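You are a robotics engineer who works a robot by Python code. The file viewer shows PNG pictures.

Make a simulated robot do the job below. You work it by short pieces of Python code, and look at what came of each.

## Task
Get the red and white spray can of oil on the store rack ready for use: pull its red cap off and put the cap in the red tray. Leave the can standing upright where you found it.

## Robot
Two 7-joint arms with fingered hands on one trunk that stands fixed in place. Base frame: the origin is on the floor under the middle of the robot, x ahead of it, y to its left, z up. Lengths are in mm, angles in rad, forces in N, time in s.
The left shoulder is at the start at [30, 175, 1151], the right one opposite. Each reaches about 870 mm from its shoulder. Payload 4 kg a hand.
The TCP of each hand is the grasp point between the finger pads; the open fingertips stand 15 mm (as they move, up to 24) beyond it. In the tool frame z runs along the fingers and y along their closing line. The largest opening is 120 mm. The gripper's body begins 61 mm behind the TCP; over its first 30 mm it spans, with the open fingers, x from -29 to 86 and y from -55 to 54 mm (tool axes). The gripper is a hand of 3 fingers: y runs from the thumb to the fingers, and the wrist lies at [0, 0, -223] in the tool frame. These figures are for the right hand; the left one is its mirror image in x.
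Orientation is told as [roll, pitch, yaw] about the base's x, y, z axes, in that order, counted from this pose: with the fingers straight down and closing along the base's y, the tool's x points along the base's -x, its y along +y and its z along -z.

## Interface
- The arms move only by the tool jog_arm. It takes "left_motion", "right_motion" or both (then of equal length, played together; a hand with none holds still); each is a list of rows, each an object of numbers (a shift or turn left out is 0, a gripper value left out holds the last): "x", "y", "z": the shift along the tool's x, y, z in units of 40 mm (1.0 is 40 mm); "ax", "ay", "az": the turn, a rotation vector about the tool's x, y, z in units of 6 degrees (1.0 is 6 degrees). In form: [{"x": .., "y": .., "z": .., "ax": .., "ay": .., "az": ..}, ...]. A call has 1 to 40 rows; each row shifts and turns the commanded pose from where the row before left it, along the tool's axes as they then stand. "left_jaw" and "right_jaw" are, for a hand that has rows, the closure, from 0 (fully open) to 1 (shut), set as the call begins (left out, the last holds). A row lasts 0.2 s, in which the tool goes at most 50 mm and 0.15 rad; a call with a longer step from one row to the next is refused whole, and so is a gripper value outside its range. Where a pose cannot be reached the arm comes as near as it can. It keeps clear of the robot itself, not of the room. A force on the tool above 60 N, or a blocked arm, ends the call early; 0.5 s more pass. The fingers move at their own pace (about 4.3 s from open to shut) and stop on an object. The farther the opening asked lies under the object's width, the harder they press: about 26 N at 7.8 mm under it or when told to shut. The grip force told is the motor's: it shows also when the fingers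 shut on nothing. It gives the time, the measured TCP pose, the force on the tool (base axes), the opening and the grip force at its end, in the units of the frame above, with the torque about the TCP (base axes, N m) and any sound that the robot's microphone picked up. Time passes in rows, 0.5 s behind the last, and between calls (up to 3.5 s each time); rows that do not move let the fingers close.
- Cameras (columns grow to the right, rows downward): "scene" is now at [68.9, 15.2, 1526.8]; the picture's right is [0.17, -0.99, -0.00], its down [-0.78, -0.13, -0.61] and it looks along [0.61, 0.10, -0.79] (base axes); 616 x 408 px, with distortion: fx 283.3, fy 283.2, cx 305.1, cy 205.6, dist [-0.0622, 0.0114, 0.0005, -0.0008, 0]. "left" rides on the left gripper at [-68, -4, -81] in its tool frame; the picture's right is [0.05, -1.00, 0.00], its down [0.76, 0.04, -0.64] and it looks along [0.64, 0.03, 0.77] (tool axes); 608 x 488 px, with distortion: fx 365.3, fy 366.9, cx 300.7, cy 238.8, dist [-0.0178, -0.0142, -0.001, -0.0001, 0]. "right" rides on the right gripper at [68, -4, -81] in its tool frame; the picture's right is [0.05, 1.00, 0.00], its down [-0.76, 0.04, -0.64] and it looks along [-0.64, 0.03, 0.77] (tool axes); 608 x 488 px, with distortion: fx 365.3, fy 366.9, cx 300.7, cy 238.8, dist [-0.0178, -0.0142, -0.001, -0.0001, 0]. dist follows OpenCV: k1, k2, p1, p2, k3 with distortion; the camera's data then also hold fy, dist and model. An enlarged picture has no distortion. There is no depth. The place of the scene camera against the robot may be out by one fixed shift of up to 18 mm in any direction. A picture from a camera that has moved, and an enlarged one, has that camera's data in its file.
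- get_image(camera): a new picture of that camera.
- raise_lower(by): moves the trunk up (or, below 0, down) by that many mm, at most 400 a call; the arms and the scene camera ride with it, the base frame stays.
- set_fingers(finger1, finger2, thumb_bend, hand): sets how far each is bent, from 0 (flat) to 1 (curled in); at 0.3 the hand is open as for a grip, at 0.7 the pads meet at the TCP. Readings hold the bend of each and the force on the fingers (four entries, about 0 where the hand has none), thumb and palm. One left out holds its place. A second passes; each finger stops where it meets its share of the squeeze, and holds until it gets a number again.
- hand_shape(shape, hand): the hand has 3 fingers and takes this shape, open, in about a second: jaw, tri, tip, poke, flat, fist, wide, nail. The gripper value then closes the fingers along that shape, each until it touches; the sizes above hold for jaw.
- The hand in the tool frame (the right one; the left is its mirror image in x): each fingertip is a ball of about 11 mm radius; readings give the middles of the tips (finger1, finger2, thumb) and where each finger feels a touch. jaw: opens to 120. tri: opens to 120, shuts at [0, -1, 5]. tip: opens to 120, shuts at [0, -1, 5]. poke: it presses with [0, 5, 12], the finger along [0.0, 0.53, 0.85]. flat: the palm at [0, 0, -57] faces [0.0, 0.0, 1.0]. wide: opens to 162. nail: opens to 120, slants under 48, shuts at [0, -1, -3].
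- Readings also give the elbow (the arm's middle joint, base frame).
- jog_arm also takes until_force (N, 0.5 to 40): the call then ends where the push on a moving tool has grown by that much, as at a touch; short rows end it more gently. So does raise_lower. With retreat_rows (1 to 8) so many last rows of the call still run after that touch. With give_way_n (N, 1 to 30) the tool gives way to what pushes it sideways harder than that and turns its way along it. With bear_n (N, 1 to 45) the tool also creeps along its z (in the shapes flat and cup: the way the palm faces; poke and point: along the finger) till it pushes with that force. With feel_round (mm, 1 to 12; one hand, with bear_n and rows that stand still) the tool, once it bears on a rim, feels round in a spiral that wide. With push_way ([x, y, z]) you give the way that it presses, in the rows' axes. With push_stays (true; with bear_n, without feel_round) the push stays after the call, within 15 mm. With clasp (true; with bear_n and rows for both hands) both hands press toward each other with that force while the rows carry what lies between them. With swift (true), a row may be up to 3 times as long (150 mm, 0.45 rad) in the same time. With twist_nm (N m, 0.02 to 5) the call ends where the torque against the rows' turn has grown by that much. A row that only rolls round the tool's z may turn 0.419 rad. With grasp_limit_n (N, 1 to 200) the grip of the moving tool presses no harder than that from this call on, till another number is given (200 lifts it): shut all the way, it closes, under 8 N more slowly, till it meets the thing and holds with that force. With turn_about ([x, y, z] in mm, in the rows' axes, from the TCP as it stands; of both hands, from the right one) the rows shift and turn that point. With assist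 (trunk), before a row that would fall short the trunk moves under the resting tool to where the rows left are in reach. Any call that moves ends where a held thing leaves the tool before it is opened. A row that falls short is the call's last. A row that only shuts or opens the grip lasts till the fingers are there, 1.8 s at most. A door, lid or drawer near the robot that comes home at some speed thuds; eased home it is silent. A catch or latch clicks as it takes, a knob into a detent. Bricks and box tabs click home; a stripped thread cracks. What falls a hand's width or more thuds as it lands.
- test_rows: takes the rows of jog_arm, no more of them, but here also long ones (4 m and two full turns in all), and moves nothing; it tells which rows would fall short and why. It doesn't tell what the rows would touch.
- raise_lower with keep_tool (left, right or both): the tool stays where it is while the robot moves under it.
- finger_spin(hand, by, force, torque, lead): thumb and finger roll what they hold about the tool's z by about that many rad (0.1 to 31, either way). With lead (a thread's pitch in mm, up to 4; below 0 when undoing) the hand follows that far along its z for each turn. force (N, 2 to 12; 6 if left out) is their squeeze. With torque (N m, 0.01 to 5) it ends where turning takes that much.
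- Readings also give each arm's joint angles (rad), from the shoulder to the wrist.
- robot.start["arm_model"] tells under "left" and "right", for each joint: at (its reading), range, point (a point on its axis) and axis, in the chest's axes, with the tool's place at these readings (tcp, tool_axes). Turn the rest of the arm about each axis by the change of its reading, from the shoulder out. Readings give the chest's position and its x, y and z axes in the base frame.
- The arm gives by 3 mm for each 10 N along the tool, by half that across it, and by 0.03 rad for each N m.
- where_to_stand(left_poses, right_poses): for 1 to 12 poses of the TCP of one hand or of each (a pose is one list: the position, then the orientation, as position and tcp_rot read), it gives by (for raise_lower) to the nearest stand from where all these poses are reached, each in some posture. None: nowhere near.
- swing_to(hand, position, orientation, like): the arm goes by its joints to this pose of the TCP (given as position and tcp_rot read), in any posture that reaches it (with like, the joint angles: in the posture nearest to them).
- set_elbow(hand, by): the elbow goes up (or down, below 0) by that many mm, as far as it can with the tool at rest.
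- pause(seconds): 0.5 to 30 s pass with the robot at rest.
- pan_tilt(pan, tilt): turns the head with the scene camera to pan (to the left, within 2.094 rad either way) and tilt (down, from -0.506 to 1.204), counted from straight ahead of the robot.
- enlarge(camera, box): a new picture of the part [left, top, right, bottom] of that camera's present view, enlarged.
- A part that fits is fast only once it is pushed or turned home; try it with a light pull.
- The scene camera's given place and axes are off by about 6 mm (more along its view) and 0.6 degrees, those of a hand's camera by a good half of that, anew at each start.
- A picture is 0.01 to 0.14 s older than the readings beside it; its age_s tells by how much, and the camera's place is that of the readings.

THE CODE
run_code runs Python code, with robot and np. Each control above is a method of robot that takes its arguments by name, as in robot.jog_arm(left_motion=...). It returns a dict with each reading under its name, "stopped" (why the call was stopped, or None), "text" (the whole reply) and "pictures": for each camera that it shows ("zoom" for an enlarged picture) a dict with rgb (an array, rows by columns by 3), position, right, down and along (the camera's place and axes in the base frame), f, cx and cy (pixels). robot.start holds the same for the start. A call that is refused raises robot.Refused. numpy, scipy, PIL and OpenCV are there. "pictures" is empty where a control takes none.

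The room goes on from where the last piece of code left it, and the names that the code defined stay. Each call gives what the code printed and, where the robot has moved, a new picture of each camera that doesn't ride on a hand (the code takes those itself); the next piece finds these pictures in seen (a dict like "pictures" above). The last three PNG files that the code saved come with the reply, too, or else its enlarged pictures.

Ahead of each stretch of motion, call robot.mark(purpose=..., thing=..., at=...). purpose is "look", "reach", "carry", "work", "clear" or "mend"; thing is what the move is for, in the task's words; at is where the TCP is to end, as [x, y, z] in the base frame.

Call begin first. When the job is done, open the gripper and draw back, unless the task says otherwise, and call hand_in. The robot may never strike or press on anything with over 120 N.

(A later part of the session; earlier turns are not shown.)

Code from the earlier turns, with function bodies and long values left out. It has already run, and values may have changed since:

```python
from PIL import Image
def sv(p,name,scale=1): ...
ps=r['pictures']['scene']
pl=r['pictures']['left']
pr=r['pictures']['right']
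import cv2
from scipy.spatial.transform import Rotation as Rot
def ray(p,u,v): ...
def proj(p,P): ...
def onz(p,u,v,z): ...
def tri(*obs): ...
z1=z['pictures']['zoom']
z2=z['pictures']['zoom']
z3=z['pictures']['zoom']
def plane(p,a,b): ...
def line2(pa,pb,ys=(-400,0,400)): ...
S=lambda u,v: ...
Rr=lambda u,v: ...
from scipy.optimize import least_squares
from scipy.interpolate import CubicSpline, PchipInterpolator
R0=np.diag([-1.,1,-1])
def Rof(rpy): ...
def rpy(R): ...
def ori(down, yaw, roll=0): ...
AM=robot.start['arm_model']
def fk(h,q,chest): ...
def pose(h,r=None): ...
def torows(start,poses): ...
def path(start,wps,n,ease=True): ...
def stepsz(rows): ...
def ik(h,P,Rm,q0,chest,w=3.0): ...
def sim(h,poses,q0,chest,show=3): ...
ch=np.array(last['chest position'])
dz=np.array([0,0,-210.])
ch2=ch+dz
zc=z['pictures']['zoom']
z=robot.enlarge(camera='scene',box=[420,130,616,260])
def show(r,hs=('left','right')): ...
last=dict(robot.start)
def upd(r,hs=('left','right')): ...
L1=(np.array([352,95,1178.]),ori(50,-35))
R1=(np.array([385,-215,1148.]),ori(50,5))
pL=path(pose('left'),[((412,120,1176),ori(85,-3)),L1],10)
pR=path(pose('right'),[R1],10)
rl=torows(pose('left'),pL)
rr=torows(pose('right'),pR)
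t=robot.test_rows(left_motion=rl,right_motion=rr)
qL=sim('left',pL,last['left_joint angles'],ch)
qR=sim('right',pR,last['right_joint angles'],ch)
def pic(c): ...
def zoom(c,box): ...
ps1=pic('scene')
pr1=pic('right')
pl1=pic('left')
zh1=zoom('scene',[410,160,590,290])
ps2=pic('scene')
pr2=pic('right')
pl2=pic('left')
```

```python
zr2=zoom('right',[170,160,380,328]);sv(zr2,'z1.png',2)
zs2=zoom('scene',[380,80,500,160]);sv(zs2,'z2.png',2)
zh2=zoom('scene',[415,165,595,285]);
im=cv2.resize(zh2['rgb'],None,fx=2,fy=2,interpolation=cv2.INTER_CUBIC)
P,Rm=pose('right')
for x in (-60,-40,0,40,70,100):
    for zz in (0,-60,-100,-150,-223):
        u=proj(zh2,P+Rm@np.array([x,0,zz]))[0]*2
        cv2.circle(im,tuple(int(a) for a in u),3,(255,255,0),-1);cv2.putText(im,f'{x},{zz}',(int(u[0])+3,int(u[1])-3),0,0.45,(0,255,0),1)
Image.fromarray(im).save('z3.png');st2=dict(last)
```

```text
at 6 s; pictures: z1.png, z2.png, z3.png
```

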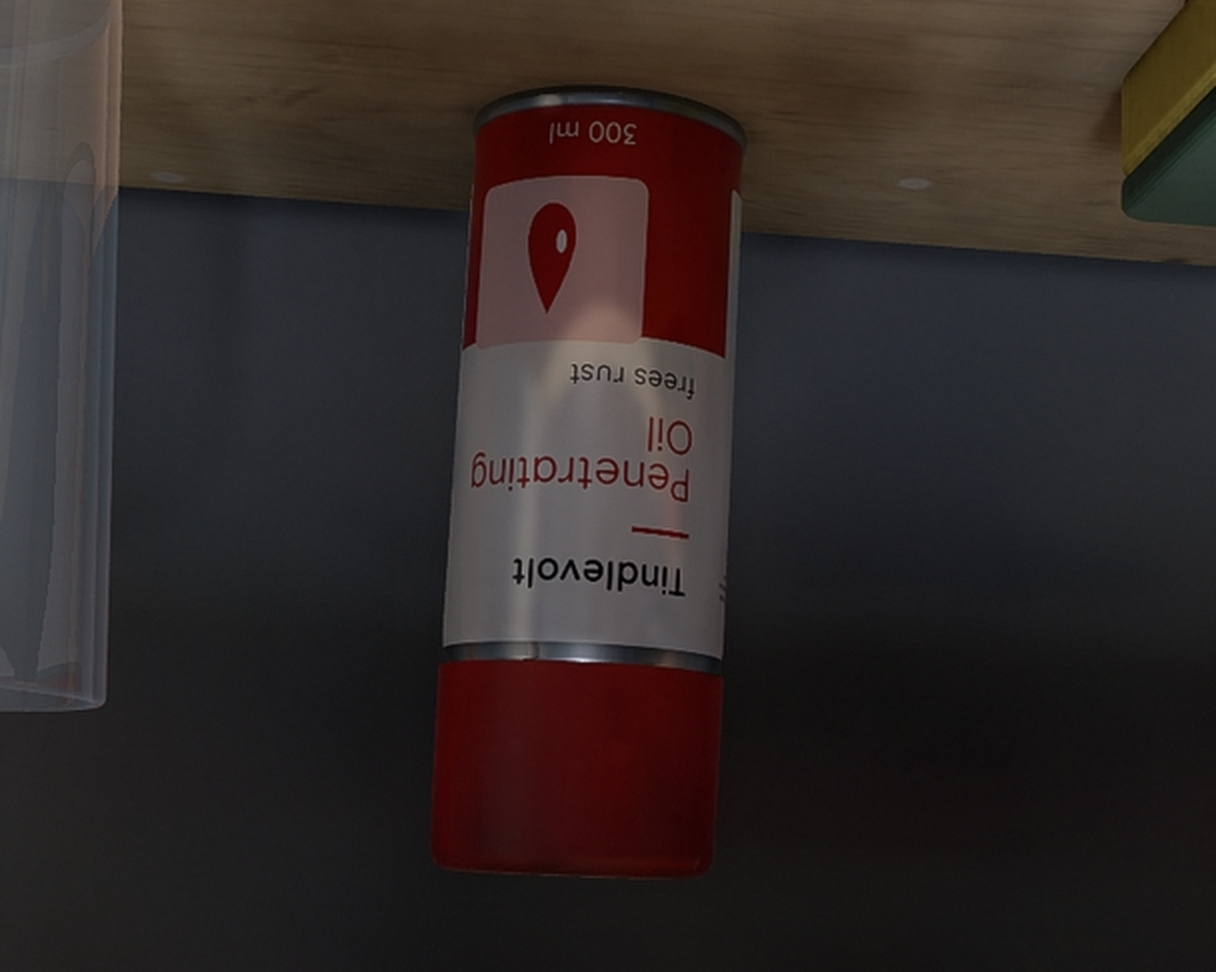

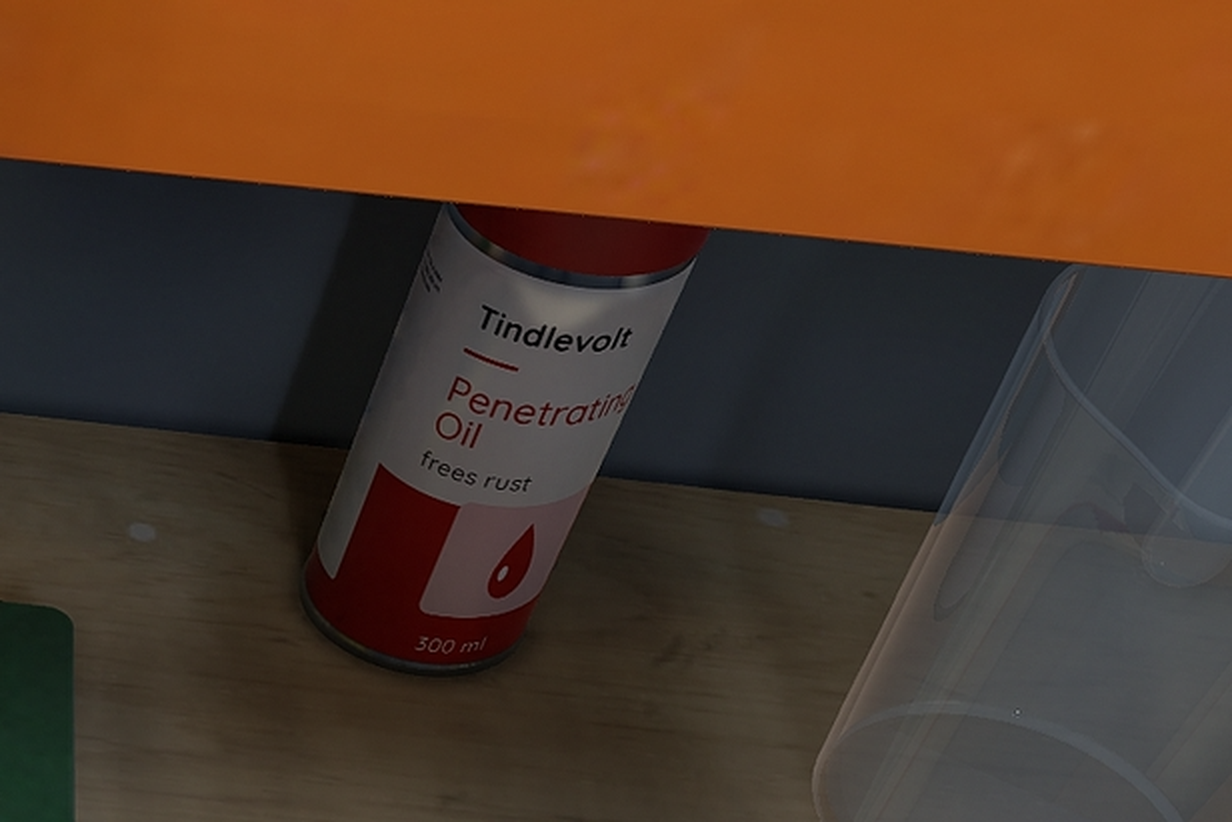

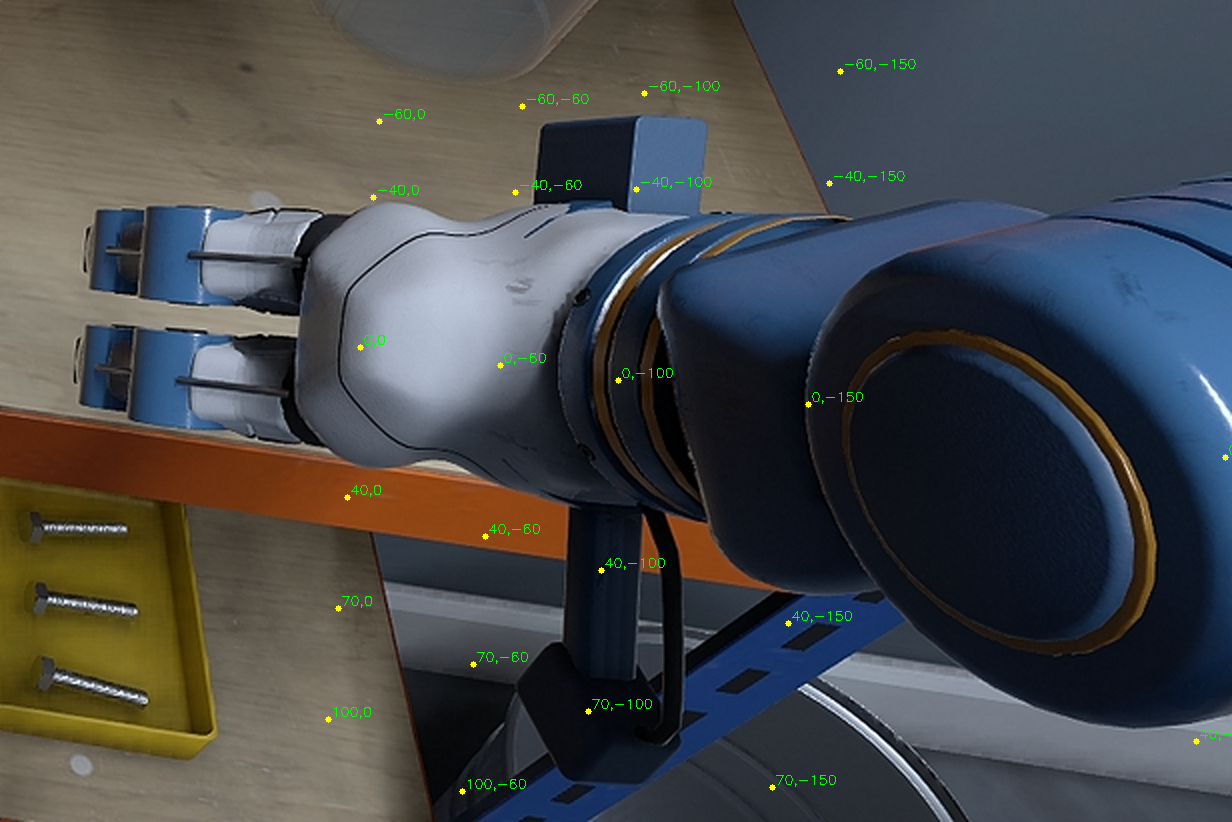

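```python
zL=z['pictures']['zoom']
H=lambda u,v:((u+.5)/2-.5,(v+.5)/2-.5); T=lambda u,v:((u+.5)/1.5-.5,(v+.5)/1.5-.5)
for p in (ps,ps1,ps2,z1,z3,zL,zs2,zh1,zh2): p['cam']='scene'
for p in (pr,pr1,pr2,z2,zc,zr2): p['cam']='right'
for p in (pl,pl1,pl2): p['cam']='left'
F={'A':[(ps,H(699,488)),(z1,(39,261)),(pr,T(689,228)),(ps2,H(722,403)),(pr2,T(778,121))],
'B':[(pr,T(411,286)),(pr2,T(309,148)),(zh2,H(265,201))],
'C':[(pr,T(545,251)),(pr2,T(530,127))],'D':[(pr,T(545,275)),(pr2,T(524,152))],
'E':[(z2,(481,180)),(zr2,H(913,183)),(zs2,H(142,532))],'F':[(zr2,H(167,177)),(zs2,H(772,518))],
'G':[(zc,(270,218)),(zr2,H(561,241)),(zs2,H(503,574))],'H':[(zc,(262,270)),(zr2,H(547,314)),(zs2,H(533,521))],
'I':[(zr2,H(632,528)),(zs2,H(517,368))],
'J':[(ps,H(595,584)),(pr,T(723,83)),(ps2,H(622,540)),(pl2,T(411,292))],
'K':[(pr,T(395,87)),(zh2,H(82,765)),(pl2,T(690,42)),(z1,(160,381))],
'L':[(z2,(178,387)),(ps2,H(1148,154)),(zL,T(327,171))]}
flat='ABCDEF'
CAL={c:np.zeros(6) for c in ('scene','right','left')}
def cal(p,C=None):
    c=(C or CAL)[p['cam']];M=np.array([p['right'],p['down'],p['along']]).T
    q=dict(p);q['position']=p['position']+M@c[:3];M2=M@Rot.from_rotvec(c[3:]).as_matrix()
    q['right'],q['down'],q['along']=M2.T;return q
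def BA():
    ks=list(F);X0=np.array([tri(*[(p,*uv) for p,uv in F[k]])[0] for k in ks])
    def f(x):
        C=dict(zip(('scene','right','left'),x[:18].reshape(3,6)));X=x[19:].reshape(-1,3);r=[]
        for k,Xk in zip(ks,X):
            for p,uv in F[k]: r+=list((proj(cal(p,C),Xk)[0]-uv)/p['f']/0.0025)
            if k in flat: r.append((Xk[2]-x[18])/0.3)
        r+=list(C['scene']/[9,9,9,.008,.008,.008])+list(C['right']/[2.5,2.5,3,.005,.005,.005])+list(C['left']/[2.5,2.5,3,.005,.005,.005])
        return np.array(r)
    s=least_squares(f,np.r_[np.zeros(18),810,X0.ravel()],x_scale='jac')
    CAL.update(dict(zip(('scene','right','left'),s.x[:18].reshape(3,6))))
    print(CAL,'shelf z',s.x[18],'rms',np.sqrt(np.mean(s.fun**2)),abs(s.fun).max())
    X=dict(zip(ks,s.x[19:].reshape(-1,3)));print({k:v.round(1) for k,v in X.items()});return s.x[18],X
ZS,X=BA()
def tang(obs,x0):
    rs=[ray(cal(p),*uv) for p,uv in obs]
    def f(x): return [abs((x[0]-o[0])*w[1]-(x[1]-o[1])*w[0])/np.hypot(w[0],w[1])-x[2] for o,w in rs]
    s=least_squares(f,x0);return s.x,s.fun
can,res=tang([(zr2,H(473,180)),(zr2,H(443,640)),(zr2,H(742,200)),(zr2,H(724,650)),(zs2,H(318,545)),(zs2,H(438,215)),(zs2,H(531,620)),(zs2,H(690,272)),(zc,(184,340)),(zc,(427,340))],[760,-205,28])
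print('can',can,res)
def oncyl(p,uv,c):
    o,w=ray(cal(p),*uv);d=o[:2]-c[:2];a=w[:2]@w[:2];b=d@w[:2];cc=d@d-c[2]**2
    return o+w*(-b-np.sqrt(max(b*b-a*cc,0)))/a
for n,uv in dict(bottom=(610,87),rimlo=(585,644),rimhi=(584,661),top=(572,877)).items(): print(n,oncyl(zr2,H(*uv),can))
jar,res=tang([(pr2,T(287,240)),(pr2,T(283,420)),(pr2,T(146,220)),(pr,T(378,390)),(pr,T(245,460)),(ps2,H(925,305)),(ps2,H(1066,265))],[690,-360,48]);print('jar',jar,res,oncyl(pr2,T(215,423),jar))
print('beam up',line2(plane(cal(ps2),H(0,80),H(1231,186)),plane(cal(pr),T(240,588),T(680,597))))
print('beam up',line2(plane(cal(ps2),H(0,80),H(1231,186)),plane(cal(pl),T(0,244),T(911,197))))
for p,uv in [(ps2,H(600,170)),(ps2,H(1000,213)),(pr,T(450,478))]:
    o,w=ray(cal(p),*uv);print('beam low',o+w*(453-o[0])/w[0])
for uv in [(450,604),(450,641)]:
    o,w=ray(cal(pr2),*T(*uv));print('back beam',o+w*(850-o[0])/w[0])
print('back edge',onz(cal(pr2),*T(500,303),ZS),onz(cal(ps2),*H(700,230),ZS))
print('tray corner',tri((cal(ps),*H(590,443)),(cal(ps2),*H(586,351)),(cal(pl2),*T(197,95))))
print('cork corner',tri((cal(ps),*H(602,462)),(cal(ps2),*H(601,369)),(cal(pl2),*T(277,112))))
print('sponge corner',tri((cal(pr),*T(598,352)),(cal(ps2),*H(773,326)),(cal(pr2),*T(583,247))))
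```

```text
{'scene': array([-33.993,  -2.803,  15.33 ,  -0.011,   0.036,  -0.001]), 'right': array([ 3.574,  6.445, -1.147,  0.019, -0.01 ,  0.027]), 'left': array([ 3.603, -5.664,  4.821,  0.007,  0.003,  0.009])} shelf z 799.9713269119086 rms 4.55820256075748 30.391453405819984
{'A': array([505.3, -35.7, 800.1]), 'B': array([ 567.5, -273.5,  799.8]), 'C': array([ 530.2, -157.1,  800. ]), 'D': array([ 553.6, -154.5,  800. ]), 'E': array([ 792. , -102.1,  800.3]), 'F': array([ 823.5, -319.2,  799.8]), 'G': array([ 745.9, -218.5,  830.3]), 'H': array([ 747.7, -221. ,  847. ]), 'I': array([ 750. , -198.6,  895.2]), 'J': array([447.7,  88.7, 507. ]), 'K': array([ 473.9, -308.4,  488.1]), 'L': array([ 528. , -287.5, 1129.9])}
can [ 787.313 -208.431   33.211] [-1.85   1.     2.534 -0.394 -2.199  1.438  1.358 -1.894  1.388 -1.382]
bottom [ 754.113 -207.531  790.848]
rimlo [ 754.134 -209.898  922.733]
rimhi [ 754.139 -210.019  926.544]
top [ 754.232 -211.37   973.93 ]
jar [ 706.243 -365.669   55.187] [-1.192  5.595 -5.32  -5.148  3.559  0.695  1.811] [ 658.223 -338.47   946.106]
beam up [[ 436.991 -400.    1155.674]
 [ 619.691    0.    1065.899]
 [ 802.392  400.     976.124]]
beam up [[ 453.932 -400.    1147.865]
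 [ 453.914    0.    1142.313]
 [ 453.896  400.    1136.761]]
beam low [ 453.     108.946 1101.322]
beam low [ 453.    -173.491 1105.997]
beam low [ 453.    -246.069 1109.344]
back beam [ 850.    -159.51  1104.369]
back beam [ 850.    -159.122 1138.333]
back edge [ 836.977 -110.483  799.971] [839.86   10.549 799.971]
tray corner (array([523.563, 124.687, 837.569]), [5.7, 8.4, 12.3])
cork corner (array([468.207,  99.409, 877.58 ]), [6.4, 9.0, 11.0])
sponge corner (array([627.111, -94.288, 818.382]), [3.5, 3.6, 3.6])
at 6 s; pictures: none, as the robot has not moved
```

```python
for k in F: print(k,tri(*[(p,*uv) for p,uv in F[k]]))
for k in 'JK':
    for i in range(len(F[k])):
        for j in range(i): print(k,i,j,tri(*[(p,*uv) for p,uv in (F[k][i],F[k][j])]))
for p in (ps,ps2,zs2,zh2,zr2,pr2,zc,z2,z1,zL): print({k:v for k,v in p.items() if k!='rgb'},p['rgb'].shape)
```

```text
A (array([506.138, -42.289, 800.43 ]), [2.1, 2.8, 3.2, 2.7, 3.7])
B (array([ 574.213, -277.108,  799.942]), [1.3, 1.8, 2.8])
C (array([ 532.275, -160.256,  798.024]), [0.0, 0.0])
D (array([ 556.474, -156.659,  797.6  ]), [0.4, 0.4])
E (array([ 729.99 , -110.744,  844.155]), [40.1, 37.1, 9.3])
F (array([ 840.945, -322.877,  799.954]), [1.7, 1.7])
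G (array([ 741.29 , -217.958,  839.017]), [1.6, 1.8, 3.0])
H (array([ 742.75 , -220.221,  855.708]), [1.8, 1.9, 3.4])
I (array([ 745.463, -200.336,  902.03 ]), [2.3, 2.3])
J (array([450.425,  91.142, 499.333]), [19.3, 4.9, 28.1, 14.2])
K (array([ 485.398, -312.106,  472.161]), [4.6, 1.8, 6.8, 3.8])
L (array([ 516.667, -289.176, 1141.231]), [9.3, 13.9, 14.8])
J 1 0 (array([467.682, 114.105, 445.747]), [3.6, 3.6])
J 2 0 (array([358.475,  69.844, 725.133]), [21.1, 21.1])
J 2 1 (array([439.906,  63.546, 541.441]), [5.2, 5.2])
J 3 0 (array([435.138, 104.542, 544.611]), [2.0, 2.0])
J 3 1 (array([454.47 , 103.295, 464.939]), [5.8, 5.8])
J 3 2 (array([443.136,  82.711, 517.442]), [20.6, 20.6])
K 1 0 (array([ 492.605, -316.45 ,  457.467]), [0.8, 0.8])
K 2 0 (array([ 484.561, -315.742,  467.   ]), [4.9, 4.9])
K 2 1 (array([ 476.643, -302.8  ,  487.813]), [2.1, 2.1])
K 3 0 (array([ 493.787, -316.16 ,  455.97 ]), [1.7, 1.7])
K 3 1 (array([ 495.42 , -316.582,  454.172]), [0.9, 0.9])
K 3 2 (array([ 478.449, -303.08 ,  488.645]), [3.9, 3.9])
{'position': array([  68.9,   15.2, 1526.8]), 'right': array([ 0.169, -0.986, -0.   ]), 'down': array([-0.777, -0.134, -0.615]), 'along': array([ 0.606,  0.104, -0.789]), 'f': 283.3, 'cx': 305.1, 'cy': 205.6, 'fy': 283.2, 'dist': array([-0.062,  0.011,  0.001, -0.001,  0.   ]), 'model': 'radial', 'age_s': 0.045, 'cam': 'scene'} (408, 616, 3)
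{'position': array([  68.7,   15.2, 1326.9]), 'right': array([ 0.169, -0.986, -0.   ]), 'down': array([-0.777, -0.133, -0.615]), 'along': array([ 0.606,  0.104, -0.789]), 'f': 283.3, 'cx': 305.1, 'cy': 205.6, 'fy': 283.2, 'dist': array([-0.062,  0.011,  0.001, -0.001,  0.   ]), 'model': 'radial', 'age_s': 0.04, 'cam': 'scene'} (408, 616, 3)
{'position': array([  68.7,   15.2, 1326.9]), 'right': array([ 0.169, -0.986, -0.   ]), 'down': array([-0.777, -0.133, -0.615]), 'along': array([ 0.606,  0.104, -0.789]), 'f': 1364.1, 'cx': -363.2, 'cy': 631.5, 'age_s': 0.04, 'cam': 'scene'} (411, 616, 3)
{'position': array([  68.7,   15.2, 1326.9]), 'right': array([ 0.169, -0.986, -0.   ]), 'down': array([-0.777, -0.133, -0.615]), 'along': array([ 0.606,  0.104, -0.789]), 'f': 879.3, 'cx': -344.8, 'cy': 141.4, 'age_s': 0.04, 'cam': 'scene'} (411, 616, 3)
{'position': array([ 281.9, -227.2,  966.3]), 'right': array([-0.127,  0.991, -0.036]), 'down': array([0.171, 0.057, 0.984]), 'along': array([ 0.977,  0.118, -0.176]), 'f': 1053.8, 'cx': 378.6, 'cy': 227.7, 'age_s': 0.025, 'cam': 'right'} (486, 608, 3)
{'position': array([ 281.9, -227.2,  966.3]), 'right': array([-0.127,  0.991, -0.036]), 'down': array([0.171, 0.057, 0.984]), 'along': array([ 0.977,  0.118, -0.176]), 'f': 365.3, 'cx': 300.7, 'cy': 238.8, 'fy': 366.9, 'dist': array([-0.018, -0.014, -0.001, -0.   ,  0.   ]), 'model': 'radial', 'age_s': 0.025, 'cam': 'right'} (488, 608, 3)
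{'position': array([ 302.1, -254.5, 1222.4]), 'right': array([-0.054,  0.999,  0.   ]), 'down': array([0.765, 0.042, 0.643]), 'along': array([ 0.642,  0.035, -0.766]), 'f': 2216.3, 'cx': 216.8, 'cy': -127.5, 'age_s': 0.03, 'cam': 'right'} (486, 608, 3)
{'position': array([ 302.1, -254.5, 1222.4]), 'right': array([-0.054,  0.999,  0.   ]), 'down': array([0.765, 0.042, 0.643]), 'along': array([ 0.642,  0.035, -0.766]), 'f': 626.2, 'cx': 305.0, 'cy': 66.2, 'age_s': 0.03, 'cam': 'right'} (486, 608, 3)
{'position': array([  68.9,   15.2, 1526.8]), 'right': array([ 0.169, -0.986, -0.   ]), 'down': array([-0.777, -0.134, -0.615]), 'along': array([ 0.606,  0.104, -0.789]), 'f': 563.0, 'cx': -49.7, 'cy': 185.5, 'age_s': 0.045, 'cam': 'scene'} (411, 616, 3)
{'position': array([  68.9,   15.2, 1526.8]), 'right': array([ 0.169, -0.986, -0.   ]), 'down': array([-0.777, -0.134, -0.615]), 'along': array([ 0.606,  0.104, -0.789]), 'f': 800.2, 'cx': -328.4, 'cy': 238.2, 'age_s': 0.045, 'cam': 'scene'} (411, 616, 3)
at 6 s; pictures: none, as the robot has not moved
```

```python
F['E']=F['E'][1:]; del F['J']; F['L']=[F['L'][0],F['L'][2]]
for k in 'EL': print(k,tri(*[(p,*uv) for p,uv in F[k]]))
for c in CAL: CAL[c]=np.zeros(6)
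ZS,X=BA()
can,res=tang([(zr2,H(473,180)),(zr2,H(443,640)),(zr2,H(742,200)),(zr2,H(724,650)),(zs2,H(318,545)),(zs2,H(438,215)),(zs2,H(531,620)),(zs2,H(690,272)),(zc,(184,340)),(zc,(427,340))],[760,-205,28])
print('can',can,res)
for n,uv in dict(bottom=(610,87),rimlo=(585,644),rimhi=(584,661),top=(572,877)).items(): print(n,oncyl(zr2,H(*uv),can))
jar,res=tang([(pr2,T(287,240)),(pr2,T(283,420)),(pr2,T(146,220)),(pr,T(378,390)),(pr,T(245,460)),(ps2,H(925,305)),(ps2,H(1066,265))],[690,-360,48]);print('jar',jar,res,oncyl(pr2,T(215,423),jar))
print('beam up',line2(plane(cal(ps2),H(0,80),H(1231,186)),plane(cal(pl),T(0,244),T(911,197))))
for p,uv in [(ps2,H(600,170)),(ps2,H(1000,213)),(pr,T(450,478))]:
    o,w=ray(cal(p),*uv);print('beam low',o+w*(453-o[0])/w[0])
for uv in [(450,604),(450,641)]:
    o,w=ray(cal(pr2),*T(*uv));print('back beam',o+w*(850-o[0])/w[0])
print('back edge',onz(cal(pr2),*T(500,303),ZS),onz(cal(ps2),*H(700,230),ZS))
print('tray corner',tri((cal(ps),*H(590,443)),(cal(ps2),*H(586,351)),(cal(pl2),*T(197,95))))
print('cork corner',tri((cal(ps),*H(602,462)),(cal(ps2),*H(601,369)),(cal(pl2),*T(277,112))))
print('sponge corner',tri((cal(pr),*T(598,352)),(cal(ps2),*H(773,326)),(cal(pr2),*T(583,247))))
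```

```text
E (array([ 796.625, -128.893,  801.632]), [2.5, 2.5])
L (array([ 547.427, -292.862, 1126.119]), [7.2, 7.2])
{'scene': array([-10.007,   8.918,   5.173,  -0.001,   0.011,  -0.   ]), 'right': array([-1.68 , -0.347, -4.403,  0.007, -0.001,  0.006]), 'left': array([-1.308,  0.084,  0.889, -0.001, -0.004, -0.002])} shelf z 795.5152997939095 rms 0.6115381345613227 2.129157459363512
{'A': array([500.9, -41.3, 795.5]), 'B': array([ 569.6, -279. ,  795.5]), 'C': array([ 528.9, -161.6,  795.5]), 'D': array([ 552.7, -158.4,  795.5]), 'E': array([ 792.2, -129.9,  795.5]), 'F': array([ 832.3, -323.9,  795.5]), 'G': array([ 740.2, -220. ,  832.8]), 'H': array([ 741.6, -222.3,  849.6]), 'I': array([ 737.9, -201.3,  897.6]), 'K': array([ 484.3, -317. ,  455.1]), 'L': array([ 538.4, -291.4, 1123.8])}
can [ 767.73  -209.222   32.271] [ 0.004  0.883  0.25  -0.55  -0.574  0.543  0.196 -0.424 -0.668  0.339]
bottom [ 735.511 -211.049  797.259]
rimlo [ 735.512 -211.065  924.256]
rimhi [ 735.515 -211.116  927.94 ]
top [ 735.547 -211.608  973.814]
jar [ 685.067 -360.687   53.18 ] [-3.232  5.257 -4.656 -4.307  0.936  2.195  3.806] [ 638.665 -334.706  948.092]
beam up [[ 450.135 -400.    1141.569]
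 [ 449.396    0.    1142.414]
 [ 448.657  400.    1143.258]]
beam low [ 453.      94.799 1100.003]
beam low [ 453.    -193.281 1100.834]
beam low [ 453.    -248.863 1104.665]
back beam [ 850.    -154.824 1106.362]
back beam [ 850.    -153.776 1140.836]
back edge [ 847.136 -109.317  795.515] [846.943   6.364 795.515]
tray corner (array([539.613, 128.423, 813.423]), [0.7, 1.0, 1.2])
cork corner (array([493.088, 101.399, 837.209]), [1.7, 1.4, 1.7])
sponge corner (array([619.937, -99.074, 819.435]), [0.3, 1.2, 0.9])
at 6 s; pictures: none, as the robot has not moved
```

```python
BOX={'top':([450,-520,1100],[850,620,1143]),'shelf':([450,-520,755],[850,620,797]),'sponge':([618,-101,797],[722,-28,822]),'cork':([490,38,797],[615,104,838])}
def dbox(P,b):
    d=np.maximum(np.maximum(np.array(b[0])-P,P-np.array(b[1])),0);return np.linalg.norm(d,axis=-1)
def spheres(h,q,chest,op=100):
    P,Rm,pts=fk(h,q,chest);s=1 if h=='right' else -1;o=op/2+11;out=[]
    for t in np.linspace(0,1,8): out.append([*(pts[1]+(pts[3]-pts[1])*t),68]);out.append([*(pts[3]+(pts[5]-pts[3])*t),58])
    loc=[(15,o,10,13),(-15,o,10,13),(0,-o,8,13),(15,o,-20,15),(-15,o,-20,15),(0,-o,-20,15),(15,50,-50,16),(-15,50,-50,16),(0,-50,-50,16),(0,28,-82,31),(0,-28,-82,31),(0,0,-120,42),(0,0,-165,48),(s*70,12,-95,21),(s*70,-16,-95,21),(-s*42,0,-103,17)]
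    for x,y,zz,r in loc: out.append([*(P+Rm@[x,y,zz]),r])
    return np.array(out)
def clear(h,q,chest,op=100):
    S_=spheres(h,q,chest,op);d={k:int((dbox(S_[:,:3],b)-S_[:,3]).min()) for k,b in BOX.items()}
    dj=np.hypot(np.maximum(np.linalg.norm(S_[:,:2]-[690,-361],axis=1)-57,0),np.maximum(S_[:,2]-950,0))-S_[:,3];d['jar']=int(dj.min());return d
def sim(h,poses,q0,chest,show=3,op=100):
    q=np.array(q0,float)
    for i,(P,Rm) in enumerate(poses):
        q,e=ik(h,P,Rm,q,chest)
        if i%show==0 or i==len(poses)-1:
            pts=fk(h,q,chest)[2];print(i,P.round(),q.round(2),'e',round(e,1),'elb',pts[3].round(),clear(h,q,chest,op))
    return q
ch=np.array(last['chest position']);print(last['right_fingertips'],last['left_fingertips'])
RG=ori(20,0)
pR=path(pose('right'),[((520,-210,900),ori(28,0)),((660,-209,874),RG)],12)
rr=torows(pose('right'),pR);print(stepsz(rr));print(robot.test_rows(right_motion=rr)['text'])
q=sim('right',pR,last['right_joint angles'],ch,1)
G=(np.array([763,-209,866.]),RG)
q=sim('right',path(pR[-1],[G],6),q,ch,2)
print('out')
for yaw in (50,65):
    qq=sim('right',path(G,[((750,-209,886),RG),((560,-195,888),ori(20,12)),((440,-120,880),ori(20,yaw-20)),((370,-20,870),ori(20,yaw))],16),q,ch,2,64)
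```

```text
[[16.0, 62.1, 4.7], [-15.5, 61.8, 5.1], [-0.1, -63.5, 2.2]] [[-15.1, 61.5, 5.2], [15.1, 61.0, 5.0], [0.8, -62.6, 3.7]]
(np.float64(31.7), np.float64(0.095))
every row is in reach
right fingertips at the last pose, as now bent (base frame): [[659.0, -148.0, 859.0], [669.0, -148.0, 887.0], [662.0, -273.0, 873.0]]
0 [ 393. -213.  944.] [ 0.37 -0.26  0.35  2.5  -0.69  0.2  -1.15] e 0.1 elb [ -15. -259. 1274.] {'top': 89, 'shelf': 132, 'sponge': 237, 'cork': 220, 'jar': 229}
1 [ 408. -213.  938.] [ 0.75 -0.26  0.68  2.51 -0.73  0.05 -1.08] e 0.2 elb [   4. -236. 1281.] {'top': 86, 'shelf': 120, 'sponge': 222, 'cork': 212, 'jar': 216}
2 [ 430. -212.  929.] [ 1.27 -0.3   1.14  2.52 -0.58 -0.17 -1.18] e 0.2 elb [  37. -201. 1286.] {'top': 83, 'shelf': 103, 'sponge': 199, 'cork': 200, 'jar': 196}
3 [ 460. -211.  918.] [ 1.71 -0.4   1.52  2.51 -0.5  -0.4  -1.18] e 0.1 elb [  84. -167. 1283.] {'top': 83, 'shelf': 89, 'sponge': 169, 'cork': 187, 'jar': 169}
4 [ 490. -210.  908.] [ 1.96 -0.52  1.73  2.47 -0.45 -0.59 -1.13] e 0.0 elb [ 128. -137. 1271.] {'top': 88, 'shelf': 80, 'sponge': 139, 'cork': 181, 'jar': 142}
5 [ 520. -210.  900.] [ 2.11 -0.63  1.86  2.4  -0.41 -0.7  -1.09] e 0.0 elb [ 165. -118. 1254.] {'top': 96, 'shelf': 72, 'sponge': 110, 'cork': 179, 'jar': 116}
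6 [ 551. -210.  893.] [ 2.22 -0.72  1.94  2.32 -0.38 -0.76 -1.06] e 0.0 elb [ 195. -106. 1236.] {'top': 86, 'shelf': 53, 'sponge': 83, 'cork': 177, 'jar': 90}
7 [ 581. -209.  886.] [ 2.25 -0.89  1.91  2.22 -0.39 -0.84 -0.89] e 0.0 elb [ 225.  -69. 1204.] {'top': 73, 'shelf': 41, 'sponge': 61, 'cork': 175, 'jar': 65}
8 [ 613. -209.  880.] [ 2.25 -1.15  1.79  2.12 -0.42 -0.92 -0.61] e 0.1 elb [ 251.  -16. 1148.] {'top': 65, 'shelf': 31, 'sponge': 49, 'cork': 174, 'jar': 44}
9 [ 636. -209.  877.] [ 2.25 -1.47  1.6   2.04 -0.42 -1.02 -0.25] e 1.6 elb [ 267.   34. 1065.] {'top': 74, 'shelf': 27, 'sponge': 46, 'cork': 172, 'jar': 33}
10 [ 652. -209.  875.] [ 2.25 -1.47  1.62  1.99 -0.42 -0.96 -0.25] e 9.8 elb [ 267.   34. 1064.] {'top': 70, 'shelf': 27, 'sponge': 42, 'cork': 167, 'jar': 33}
11 [ 660. -209.  874.] [ 2.25 -1.47  1.62  1.97 -0.42 -0.93 -0.24] e 14.1 elb [ 267.   34. 1064.] {'top': 68, 'shelf': 27, 'sponge': 41, 'cork': 165, 'jar': 34}
0 [ 669. -209.  873.] [ 2.25 -1.47  1.63  1.95 -0.42 -0.9  -0.24] e 18.7 elb [ 267.   34. 1064.] {'top': 66, 'shelf': 28, 'sponge': 39, 'cork': 162, 'jar': 35}
2 [ 712. -209.  870.] [ 2.25 -1.47  1.64  1.84 -0.43 -0.77 -0.2 ] e 44.2 elb [ 267.   34. 1064.] {'top': 56, 'shelf': 32, 'sponge': 34, 'cork': 154, 'jar': 47}
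4 [ 754. -209.  867.] [ 2.25 -1.47  1.66  1.75 -0.45 -0.65 -0.17] e 73.3 elb [ 267.   35. 1063.] {'top': 48, 'shelf': 37, 'sponge': 34, 'cork': 150, 'jar': 61}
5 [ 763. -209.  866.] [ 2.25 -1.47  1.66  1.73 -0.45 -0.63 -0.16] e 79.5 elb [ 267.   35. 1063.] {'top': 47, 'shelf': 38, 'sponge': 35, 'cork': 148, 'jar': 64}
out
0 [ 758. -209.  876.] [ 2.25 -1.47  1.64  1.73 -0.48 -0.65 -0.14] e 73.5 elb [ 267.   34. 1064.] {'top': 43, 'shelf': 44, 'sponge': 45, 'cork': 153, 'jar': 78}
2 [ 726. -209.  887.] [ 2.25 -1.47  1.61  1.8  -0.49 -0.75 -0.14] e 49.3 elb [ 267.   34. 1065.] {'top': 44, 'shelf': 48, 'sponge': 56, 'cork': 163, 'jar': 68}
4 [ 650. -204.  888.] [ 2.25 -1.46  1.57  2.   -0.48 -1.06 -0.23] e 13.7 elb [ 267.   33. 1067.] {'top': 63, 'shelf': 40, 'sponge': 59, 'cork': 178, 'jar': 58}
6 [ 571. -197.  888.] [ 2.23 -1.41  1.55  2.25 -0.52 -1.37 -0.39] e 0.0 elb [ 261.   29. 1084.] {'top': 94, 'shelf': 36, 'sponge': 74, 'cork': 181, 'jar': 91}
8 [ 504. -172.  886.] [ 2.19 -1.4   1.53  2.46 -0.59 -1.63 -0.52] e 0.0 elb [ 250.   35. 1093.] {'top': 124, 'shelf': 52, 'sponge': 122, 'cork': 157, 'jar': 153}
10 [ 444. -124.  880.] [ 2.15 -1.42  1.52  2.57 -0.69 -1.85 -0.62] e 13.5 elb [ 241.   47. 1088.] {'top': 140, 'shelf': 54, 'sponge': 143, 'cork': 125, 'jar': 217}
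12 [398. -70. 875.] [ 2.11 -1.46  1.54  2.57 -0.8  -2.01 -0.7 ] e 35.7 elb [ 232.   60. 1078.] {'top': 150, 'shelf': 61, 'sponge': 149, 'cork': 105, 'jar': 266}
14 [374. -29. 871.] [ 2.04 -1.43  1.61  2.57 -0.85 -2.01 -0.79] e 40.0 elb [ 212.   70. 1090.] {'top': 159, 'shelf': 56, 'sponge': 164, 'cork': 91, 'jar': 303}
15 [370. -20. 870.] [ 2.02 -1.43  1.62  2.57 -0.86 -2.01 -0.8 ] e 39.8 elb [ 207.   73. 1091.] {'top': 161, 'shelf': 55, 'sponge': 167, 'cork': 83, 'jar': 312}
0 [ 758. -209.  877.] [ 2.25 -1.47  1.64  1.73 -0.48 -0.65 -0.13] e 72.9 elb [ 267.   34. 1064.] {'top': 43, 'shelf': 45, 'sponge': 46, 'cork': 153, 'jar': 77}
2 [ 720. -208.  887.] [ 2.25 -1.47  1.61  1.81 -0.49 -0.76 -0.14] e 45.7 elb [ 267.   34. 1065.] {'top': 45, 'shelf': 47, 'sponge': 56, 'cork': 164, 'jar': 66}
4 [ 632. -203.  888.] [ 2.25 -1.45  1.57  2.06 -0.48 -1.13 -0.26] e 6.7 elb [ 266.   31. 1070.] {'top': 69, 'shelf': 38, 'sponge': 60, 'cork': 182, 'jar': 60}
6 [ 553. -194.  888.] [ 2.23 -1.41  1.54  2.31 -0.54 -1.45 -0.41] e 0.0 elb [ 260.   30. 1084.] {'top': 103, 'shelf': 36, 'sponge': 85, 'cork': 178, 'jar': 104}
8 [ 499. -170.  886.] [ 2.25 -1.28  1.56  2.43 -0.73 -1.68 -0.67] e 1.9 elb [ 259.    2. 1121.] {'top': 117, 'shelf': 52, 'sponge': 131, 'cork': 155, 'jar': 158}
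10 [ 451. -130.  881.] [ 2.25 -1.22  1.57  2.48 -0.96 -1.86 -0.87] e 8.0 elb [ 255.   -9. 1137.] {'top': 124, 'shelf': 61, 'sponge': 142, 'cork': 132, 'jar': 221}
12 [404. -76. 876.] [ 2.23 -1.25  1.61  2.52 -1.11 -2.01 -1.05] e 0.0 elb [ 252.    3. 1130.] {'top': 130, 'shelf': 63, 'sponge': 168, 'cork': 131, 'jar': 275}
14 [376. -30. 871.] [ 2.13 -1.25  1.67  2.56 -1.14 -2.01 -1.11] e 0.0 elb [ 229.   24. 1134.] {'top': 145, 'shelf': 65, 'sponge': 192, 'cork': 99, 'jar': 317}
15 [370. -20. 870.] [ 2.11 -1.25  1.68  2.56 -1.14 -2.01 -1.12] e 0.0 elb [ 224.   30. 1134.] {'top': 148, 'shelf': 66, 'sponge': 197, 'cork': 95, 'jar': 320}
at 6 s; pictures: scene
```

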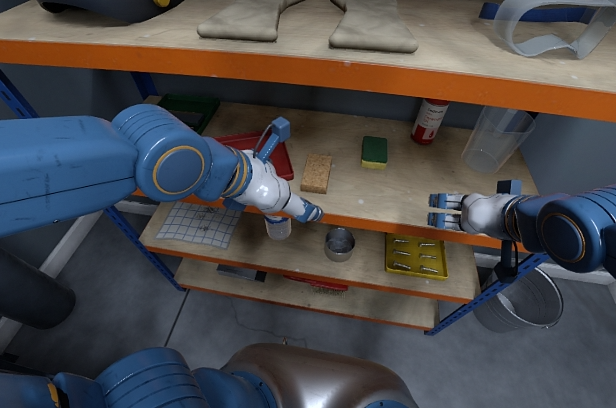

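```python
def ikp(h,P,Rm,q0,chest):
    q,e=ik(h,P,Rm,np.array(q0,float),chest,w=20);return ik(h,P,Rm,q,chest,w=1)
q0=np.array(last['right_joint angles'])
PRE=(np.array([655,-209,874.]),RG)
for seed in ([0.2,0.5,0.25,2.1,-0.2,-0.7,-1.6],[0.3,0.5,0.4,2.1,-0.3,-0.7,-1.6],[0.0,0.5,0.0,2.1,-0.4,-0.7,-1.3]):
    qp,e=ikp('right',*PRE,seed,ch);print(qp,e,fk('right',qp,ch)[2][3])
qp,e=ikp('right',*PRE,[0.2,0.5,0.25,2.1,-0.2,-0.7,-1.6],ch)
def ease(n):
    v=np.ones(n);k=max(1,min(3,n//3))
    for i in range(k): v[i]=v[-1-i]=(i+1)/(k+1)
    return np.cumsum(v)/v.sum()
pj=[fk('right',q0+(qp-q0)*t,ch)[:2] for t in ease(12)]
for t,(P,Rm) in zip(ease(12),pj): print(P.round(),np.degrees(rpy(Rm)).round(),clear('right',q0+(qp-q0)*t,ch))
q=sim('right',pj,q0,ch,1)
pg=path(PRE,[G],4)
q=sim('right',pg,q,ch,2)
po=path(G,[((750,-209,886),RG),((560,-195,888),ori(20,12)),((440,-120,880),ori(20,35)),((370,-20,870),ori(20,55))],14)
q=sim('right',po,q,ch,2,64)
for nm,pp in (('joint',pj),('cart',pR)):
    print(nm,robot.test_rows(right_motion=torows(pose('right'),pp+pg+po[:11]))['text'])
```

```text
[ 0.066  0.62  -0.015  1.961  0.065 -0.683 -1.969] 0.00020846337250443055 [ 252.734 -275.404 1182.392]
[ 0.133  0.621  0.068  1.961  0.09  -0.686 -2.034] 0.0002730334088400283 [ 251.814 -286.442 1178.165]
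[-0.176  0.644 -0.319  1.961 -0.034 -0.681 -1.722] 0.0002506688275873077 [ 256.26  -232.681 1193.339]
[ 394. -211.  950.] [  1. -41.   5.] {'top': 84, 'shelf': 139, 'sponge': 241, 'cork': 222, 'jar': 228}
[ 411. -204.  952.] [  4. -43.   4.] {'top': 71, 'shelf': 135, 'sponge': 228, 'cork': 212, 'jar': 213}
[ 437. -196.  953.] [  7. -45.   3.] {'top': 54, 'shelf': 131, 'sponge': 210, 'cork': 197, 'jar': 190}
[ 472. -188.  952.] [ 11. -49.   1.] {'top': 39, 'shelf': 129, 'sponge': 187, 'cork': 184, 'jar': 162}
[ 506. -184.  949.] [ 14. -53.  -1.] {'top': 39, 'shelf': 125, 'sponge': 160, 'cork': 176, 'jar': 135}
[ 538. -183.  943.] [ 16. -56.  -3.] {'top': 34, 'shelf': 117, 'sponge': 132, 'cork': 172, 'jar': 110}
[ 570. -185.  933.] [ 17. -60.  -6.] {'top': 33, 'shelf': 98, 'sponge': 106, 'cork': 169, 'jar': 87}
[ 598. -190.  920.] [ 15. -63.  -7.] {'top': 37, 'shelf': 79, 'sponge': 82, 'cork': 167, 'jar': 66}
[ 624. -197.  904.] [ 12. -66.  -6.] {'top': 38, 'shelf': 58, 'sponge': 63, 'cork': 167, 'jar': 47}
[ 641. -203.  889.] [  7. -68.  -4.] {'top': 39, 'shelf': 40, 'sponge': 52, 'cork': 171, 'jar': 35}
[ 650. -207.  879.] [  3. -69.  -2.] {'top': 41, 'shelf': 28, 'sponge': 47, 'cork': 172, 'jar': 28}
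[ 655. -209.  874.] [  0. -70.  -0.] {'top': 42, 'shelf': 22, 'sponge': 45, 'cork': 173, 'jar': 25}
0 [ 394. -211.  950.] [ 0.24 -0.26  0.24  2.47 -0.59  0.24 -1.26] e 0.0 elb [ -17. -269. 1271.] {'top': 84, 'shelf': 139, 'sponge': 241, 'cork': 222, 'jar': 228}
1 [ 411. -204.  952.] [ 0.22 -0.21  0.21  2.44 -0.57  0.19 -1.28] e 0.0 elb [  -1. -276. 1271.] {'top': 71, 'shelf': 135, 'sponge': 228, 'cork': 212, 'jar': 213}
2 [ 437. -196.  953.] [ 0.18 -0.13  0.17  2.4  -0.54  0.11 -1.32] e 0.0 elb [  23. -283. 1270.] {'top': 54, 'shelf': 131, 'sponge': 210, 'cork': 197, 'jar': 190}
3 [ 472. -188.  952.] [ 0.19 -0.03  0.16  2.34 -0.54  0.   -1.32] e 0.0 elb [  56. -289. 1267.] {'top': 39, 'shelf': 129, 'sponge': 187, 'cork': 184, 'jar': 162}
4 [ 506. -184.  949.] [ 0.11  0.07  0.07  2.28 -0.4  -0.1  -1.47] e 0.2 elb [  89. -292. 1261.] {'top': 39, 'shelf': 125, 'sponge': 160, 'cork': 177, 'jar': 135}
5 [ 538. -183.  943.] [ 0.07  0.17  0.02  2.22 -0.34 -0.21 -1.53] e 0.0 elb [ 121. -291. 1254.] {'top': 34, 'shelf': 117, 'sponge': 132, 'cork': 172, 'jar': 110}
6 [ 570. -185.  933.] [ 0.03  0.27 -0.03  2.16 -0.27 -0.32 -1.59] e 0.0 elb [ 153. -287. 1244.] {'top': 33, 'shelf': 98, 'sponge': 106, 'cork': 169, 'jar': 87}
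7 [ 598. -190.  920.] [-0.    0.37 -0.08  2.11 -0.2  -0.43 -1.66] e 0.0 elb [ 184. -280. 1231.] {'top': 36, 'shelf': 79, 'sponge': 82, 'cork': 167, 'jar': 66}
8 [ 624. -197.  904.] [-0.03  0.47 -0.13  2.05 -0.12 -0.53 -1.72] e 0.0 elb [ 214. -270. 1217.] {'top': 37, 'shelf': 58, 'sponge': 63, 'cork': 167, 'jar': 47}
9 [ 641. -203.  889.] [-0.06  0.55 -0.17  2.   -0.06 -0.61 -1.77] e 0.0 elb [ 235. -260. 1204.] {'top': 37, 'shelf': 40, 'sponge': 52, 'cork': 171, 'jar': 35}
10 [ 650. -207.  879.] [-0.08  0.6  -0.19  1.98 -0.02 -0.66 -1.8 ] e 0.0 elb [ 248. -253. 1195.] {'top': 39, 'shelf': 28, 'sponge': 47, 'cork': 172, 'jar': 28}
11 [ 655. -209.  874.] [-0.08  0.63 -0.2   1.96  0.   -0.68 -1.82] e 0.0 elb [ 255. -250. 1190.] {'top': 40, 'shelf': 22, 'sponge': 45, 'cork': 173, 'jar': 25}
0 [ 673. -209.  873.] [-0.08  0.67 -0.2   1.89  0.01 -0.64 -1.82] e 0.0 elb [ 264. -247. 1182.] {'top': 30, 'shelf': 21, 'sponge': 44, 'cork': 176, 'jar': 21}
2 [ 745. -209.  867.] [-0.06  0.83 -0.19  1.56  0.01 -0.48 -1.8 ] e 0.0 elb [ 300. -235. 1142.] {'top': 7, 'shelf': 16, 'sponge': 45, 'cork': 198, 'jar': 25}
3 [ 763. -209.  866.] [-0.05  0.88 -0.19  1.46  0.02 -0.43 -1.8 ] e 0.0 elb [ 309. -231. 1130.] {'top': 4, 'shelf': 14, 'sponge': 47, 'cork': 205, 'jar': 32}
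0 [ 758. -209.  878.] [-0.07  0.84 -0.19  1.49  0.03 -0.42 -1.81] e 0.0 elb [ 302. -232. 1140.] {'top': 0, 'shelf': 26, 'sponge': 66, 'cork': 204, 'jar': 31}
2 [ 717. -208.  887.] [-0.07  0.73 -0.19  1.69 -0.   -0.51 -1.81] e 0.0 elb [ 278. -242. 1168.] {'top': 5, 'shelf': 35, 'sponge': 66, 'cork': 193, 'jar': 30}
4 [ 624. -202.  888.] [-0.01  0.53 -0.14  2.07 -0.19 -0.67 -1.76] e 0.0 elb [ 228. -271. 1205.] {'top': 52, 'shelf': 36, 'sponge': 62, 'cork': 186, 'jar': 58}
6 [ 537. -189.  888.] [ 0.08  0.36 -0.12  2.36 -0.45 -0.78 -1.7 ] e 0.0 elb [ 181. -293. 1227.] {'top': 110, 'shelf': 39, 'sponge': 96, 'cork': 174, 'jar': 118}
8 [ 462. -140.  882.] [ 0.14  0.29 -0.11  2.54 -0.78 -0.85 -1.64] e 0.0 elb [ 157. -302. 1236.] {'top': 138, 'shelf': 54, 'sponge': 145, 'cork': 135, 'jar': 204}
10 [404. -78. 876.] [ 0.27  0.31  0.06  2.57 -1.07 -0.81 -1.57] e 19.6 elb [ 161. -312. 1229.] {'top': 155, 'shelf': 62, 'sponge': 156, 'cork': 117, 'jar': 266}
12 [375. -30. 871.] [ 0.42  0.38  0.33  2.57 -1.11 -0.72 -1.62] e 26.4 elb [ 176. -327. 1213.] {'top': 155, 'shelf': 58, 'sponge': 174, 'cork': 94, 'jar': 308}
13 [370. -20. 870.] [ 0.5   0.41  0.44  2.57 -1.1  -0.68 -1.66] e 26.6 elb [ 180. -337. 1205.] {'top': 154, 'shelf': 58, 'sponge': 177, 'cork': 86, 'jar': 318}
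joint right hand would fall short: row 26, 27 (row 26: joint 4 at its end (1 is at the shoulder); short by 27.0 mm and 0.07 rad; the last pose is in reach with the trunk moved by 150.0 mm; with assist the robot looks for a place from which the rows are in reach)
right fingertips at the last pose, as now bent (base frame): [[359.0, -35.0, 860.0], [367.0, -27.0, 889.0], [449.0, -122.0, 875.0]]
cart right hand would fall short: row 26, 27 (row 26: joint 4 at its end (1 is at the shoulder); short by 27.0 mm and 0.07 rad; the last pose is in reach with the trunk moved by 150.0 mm; with assist the robot looks for a place from which the rows are in reach)
right fingertips at the last pose, as now bent (base frame): [[359.0, -35.0, 860.0], [367.0, -28.0, 888.0], [449.0, -122.0, 875.0]]
at 6 s; pictures: scene
```

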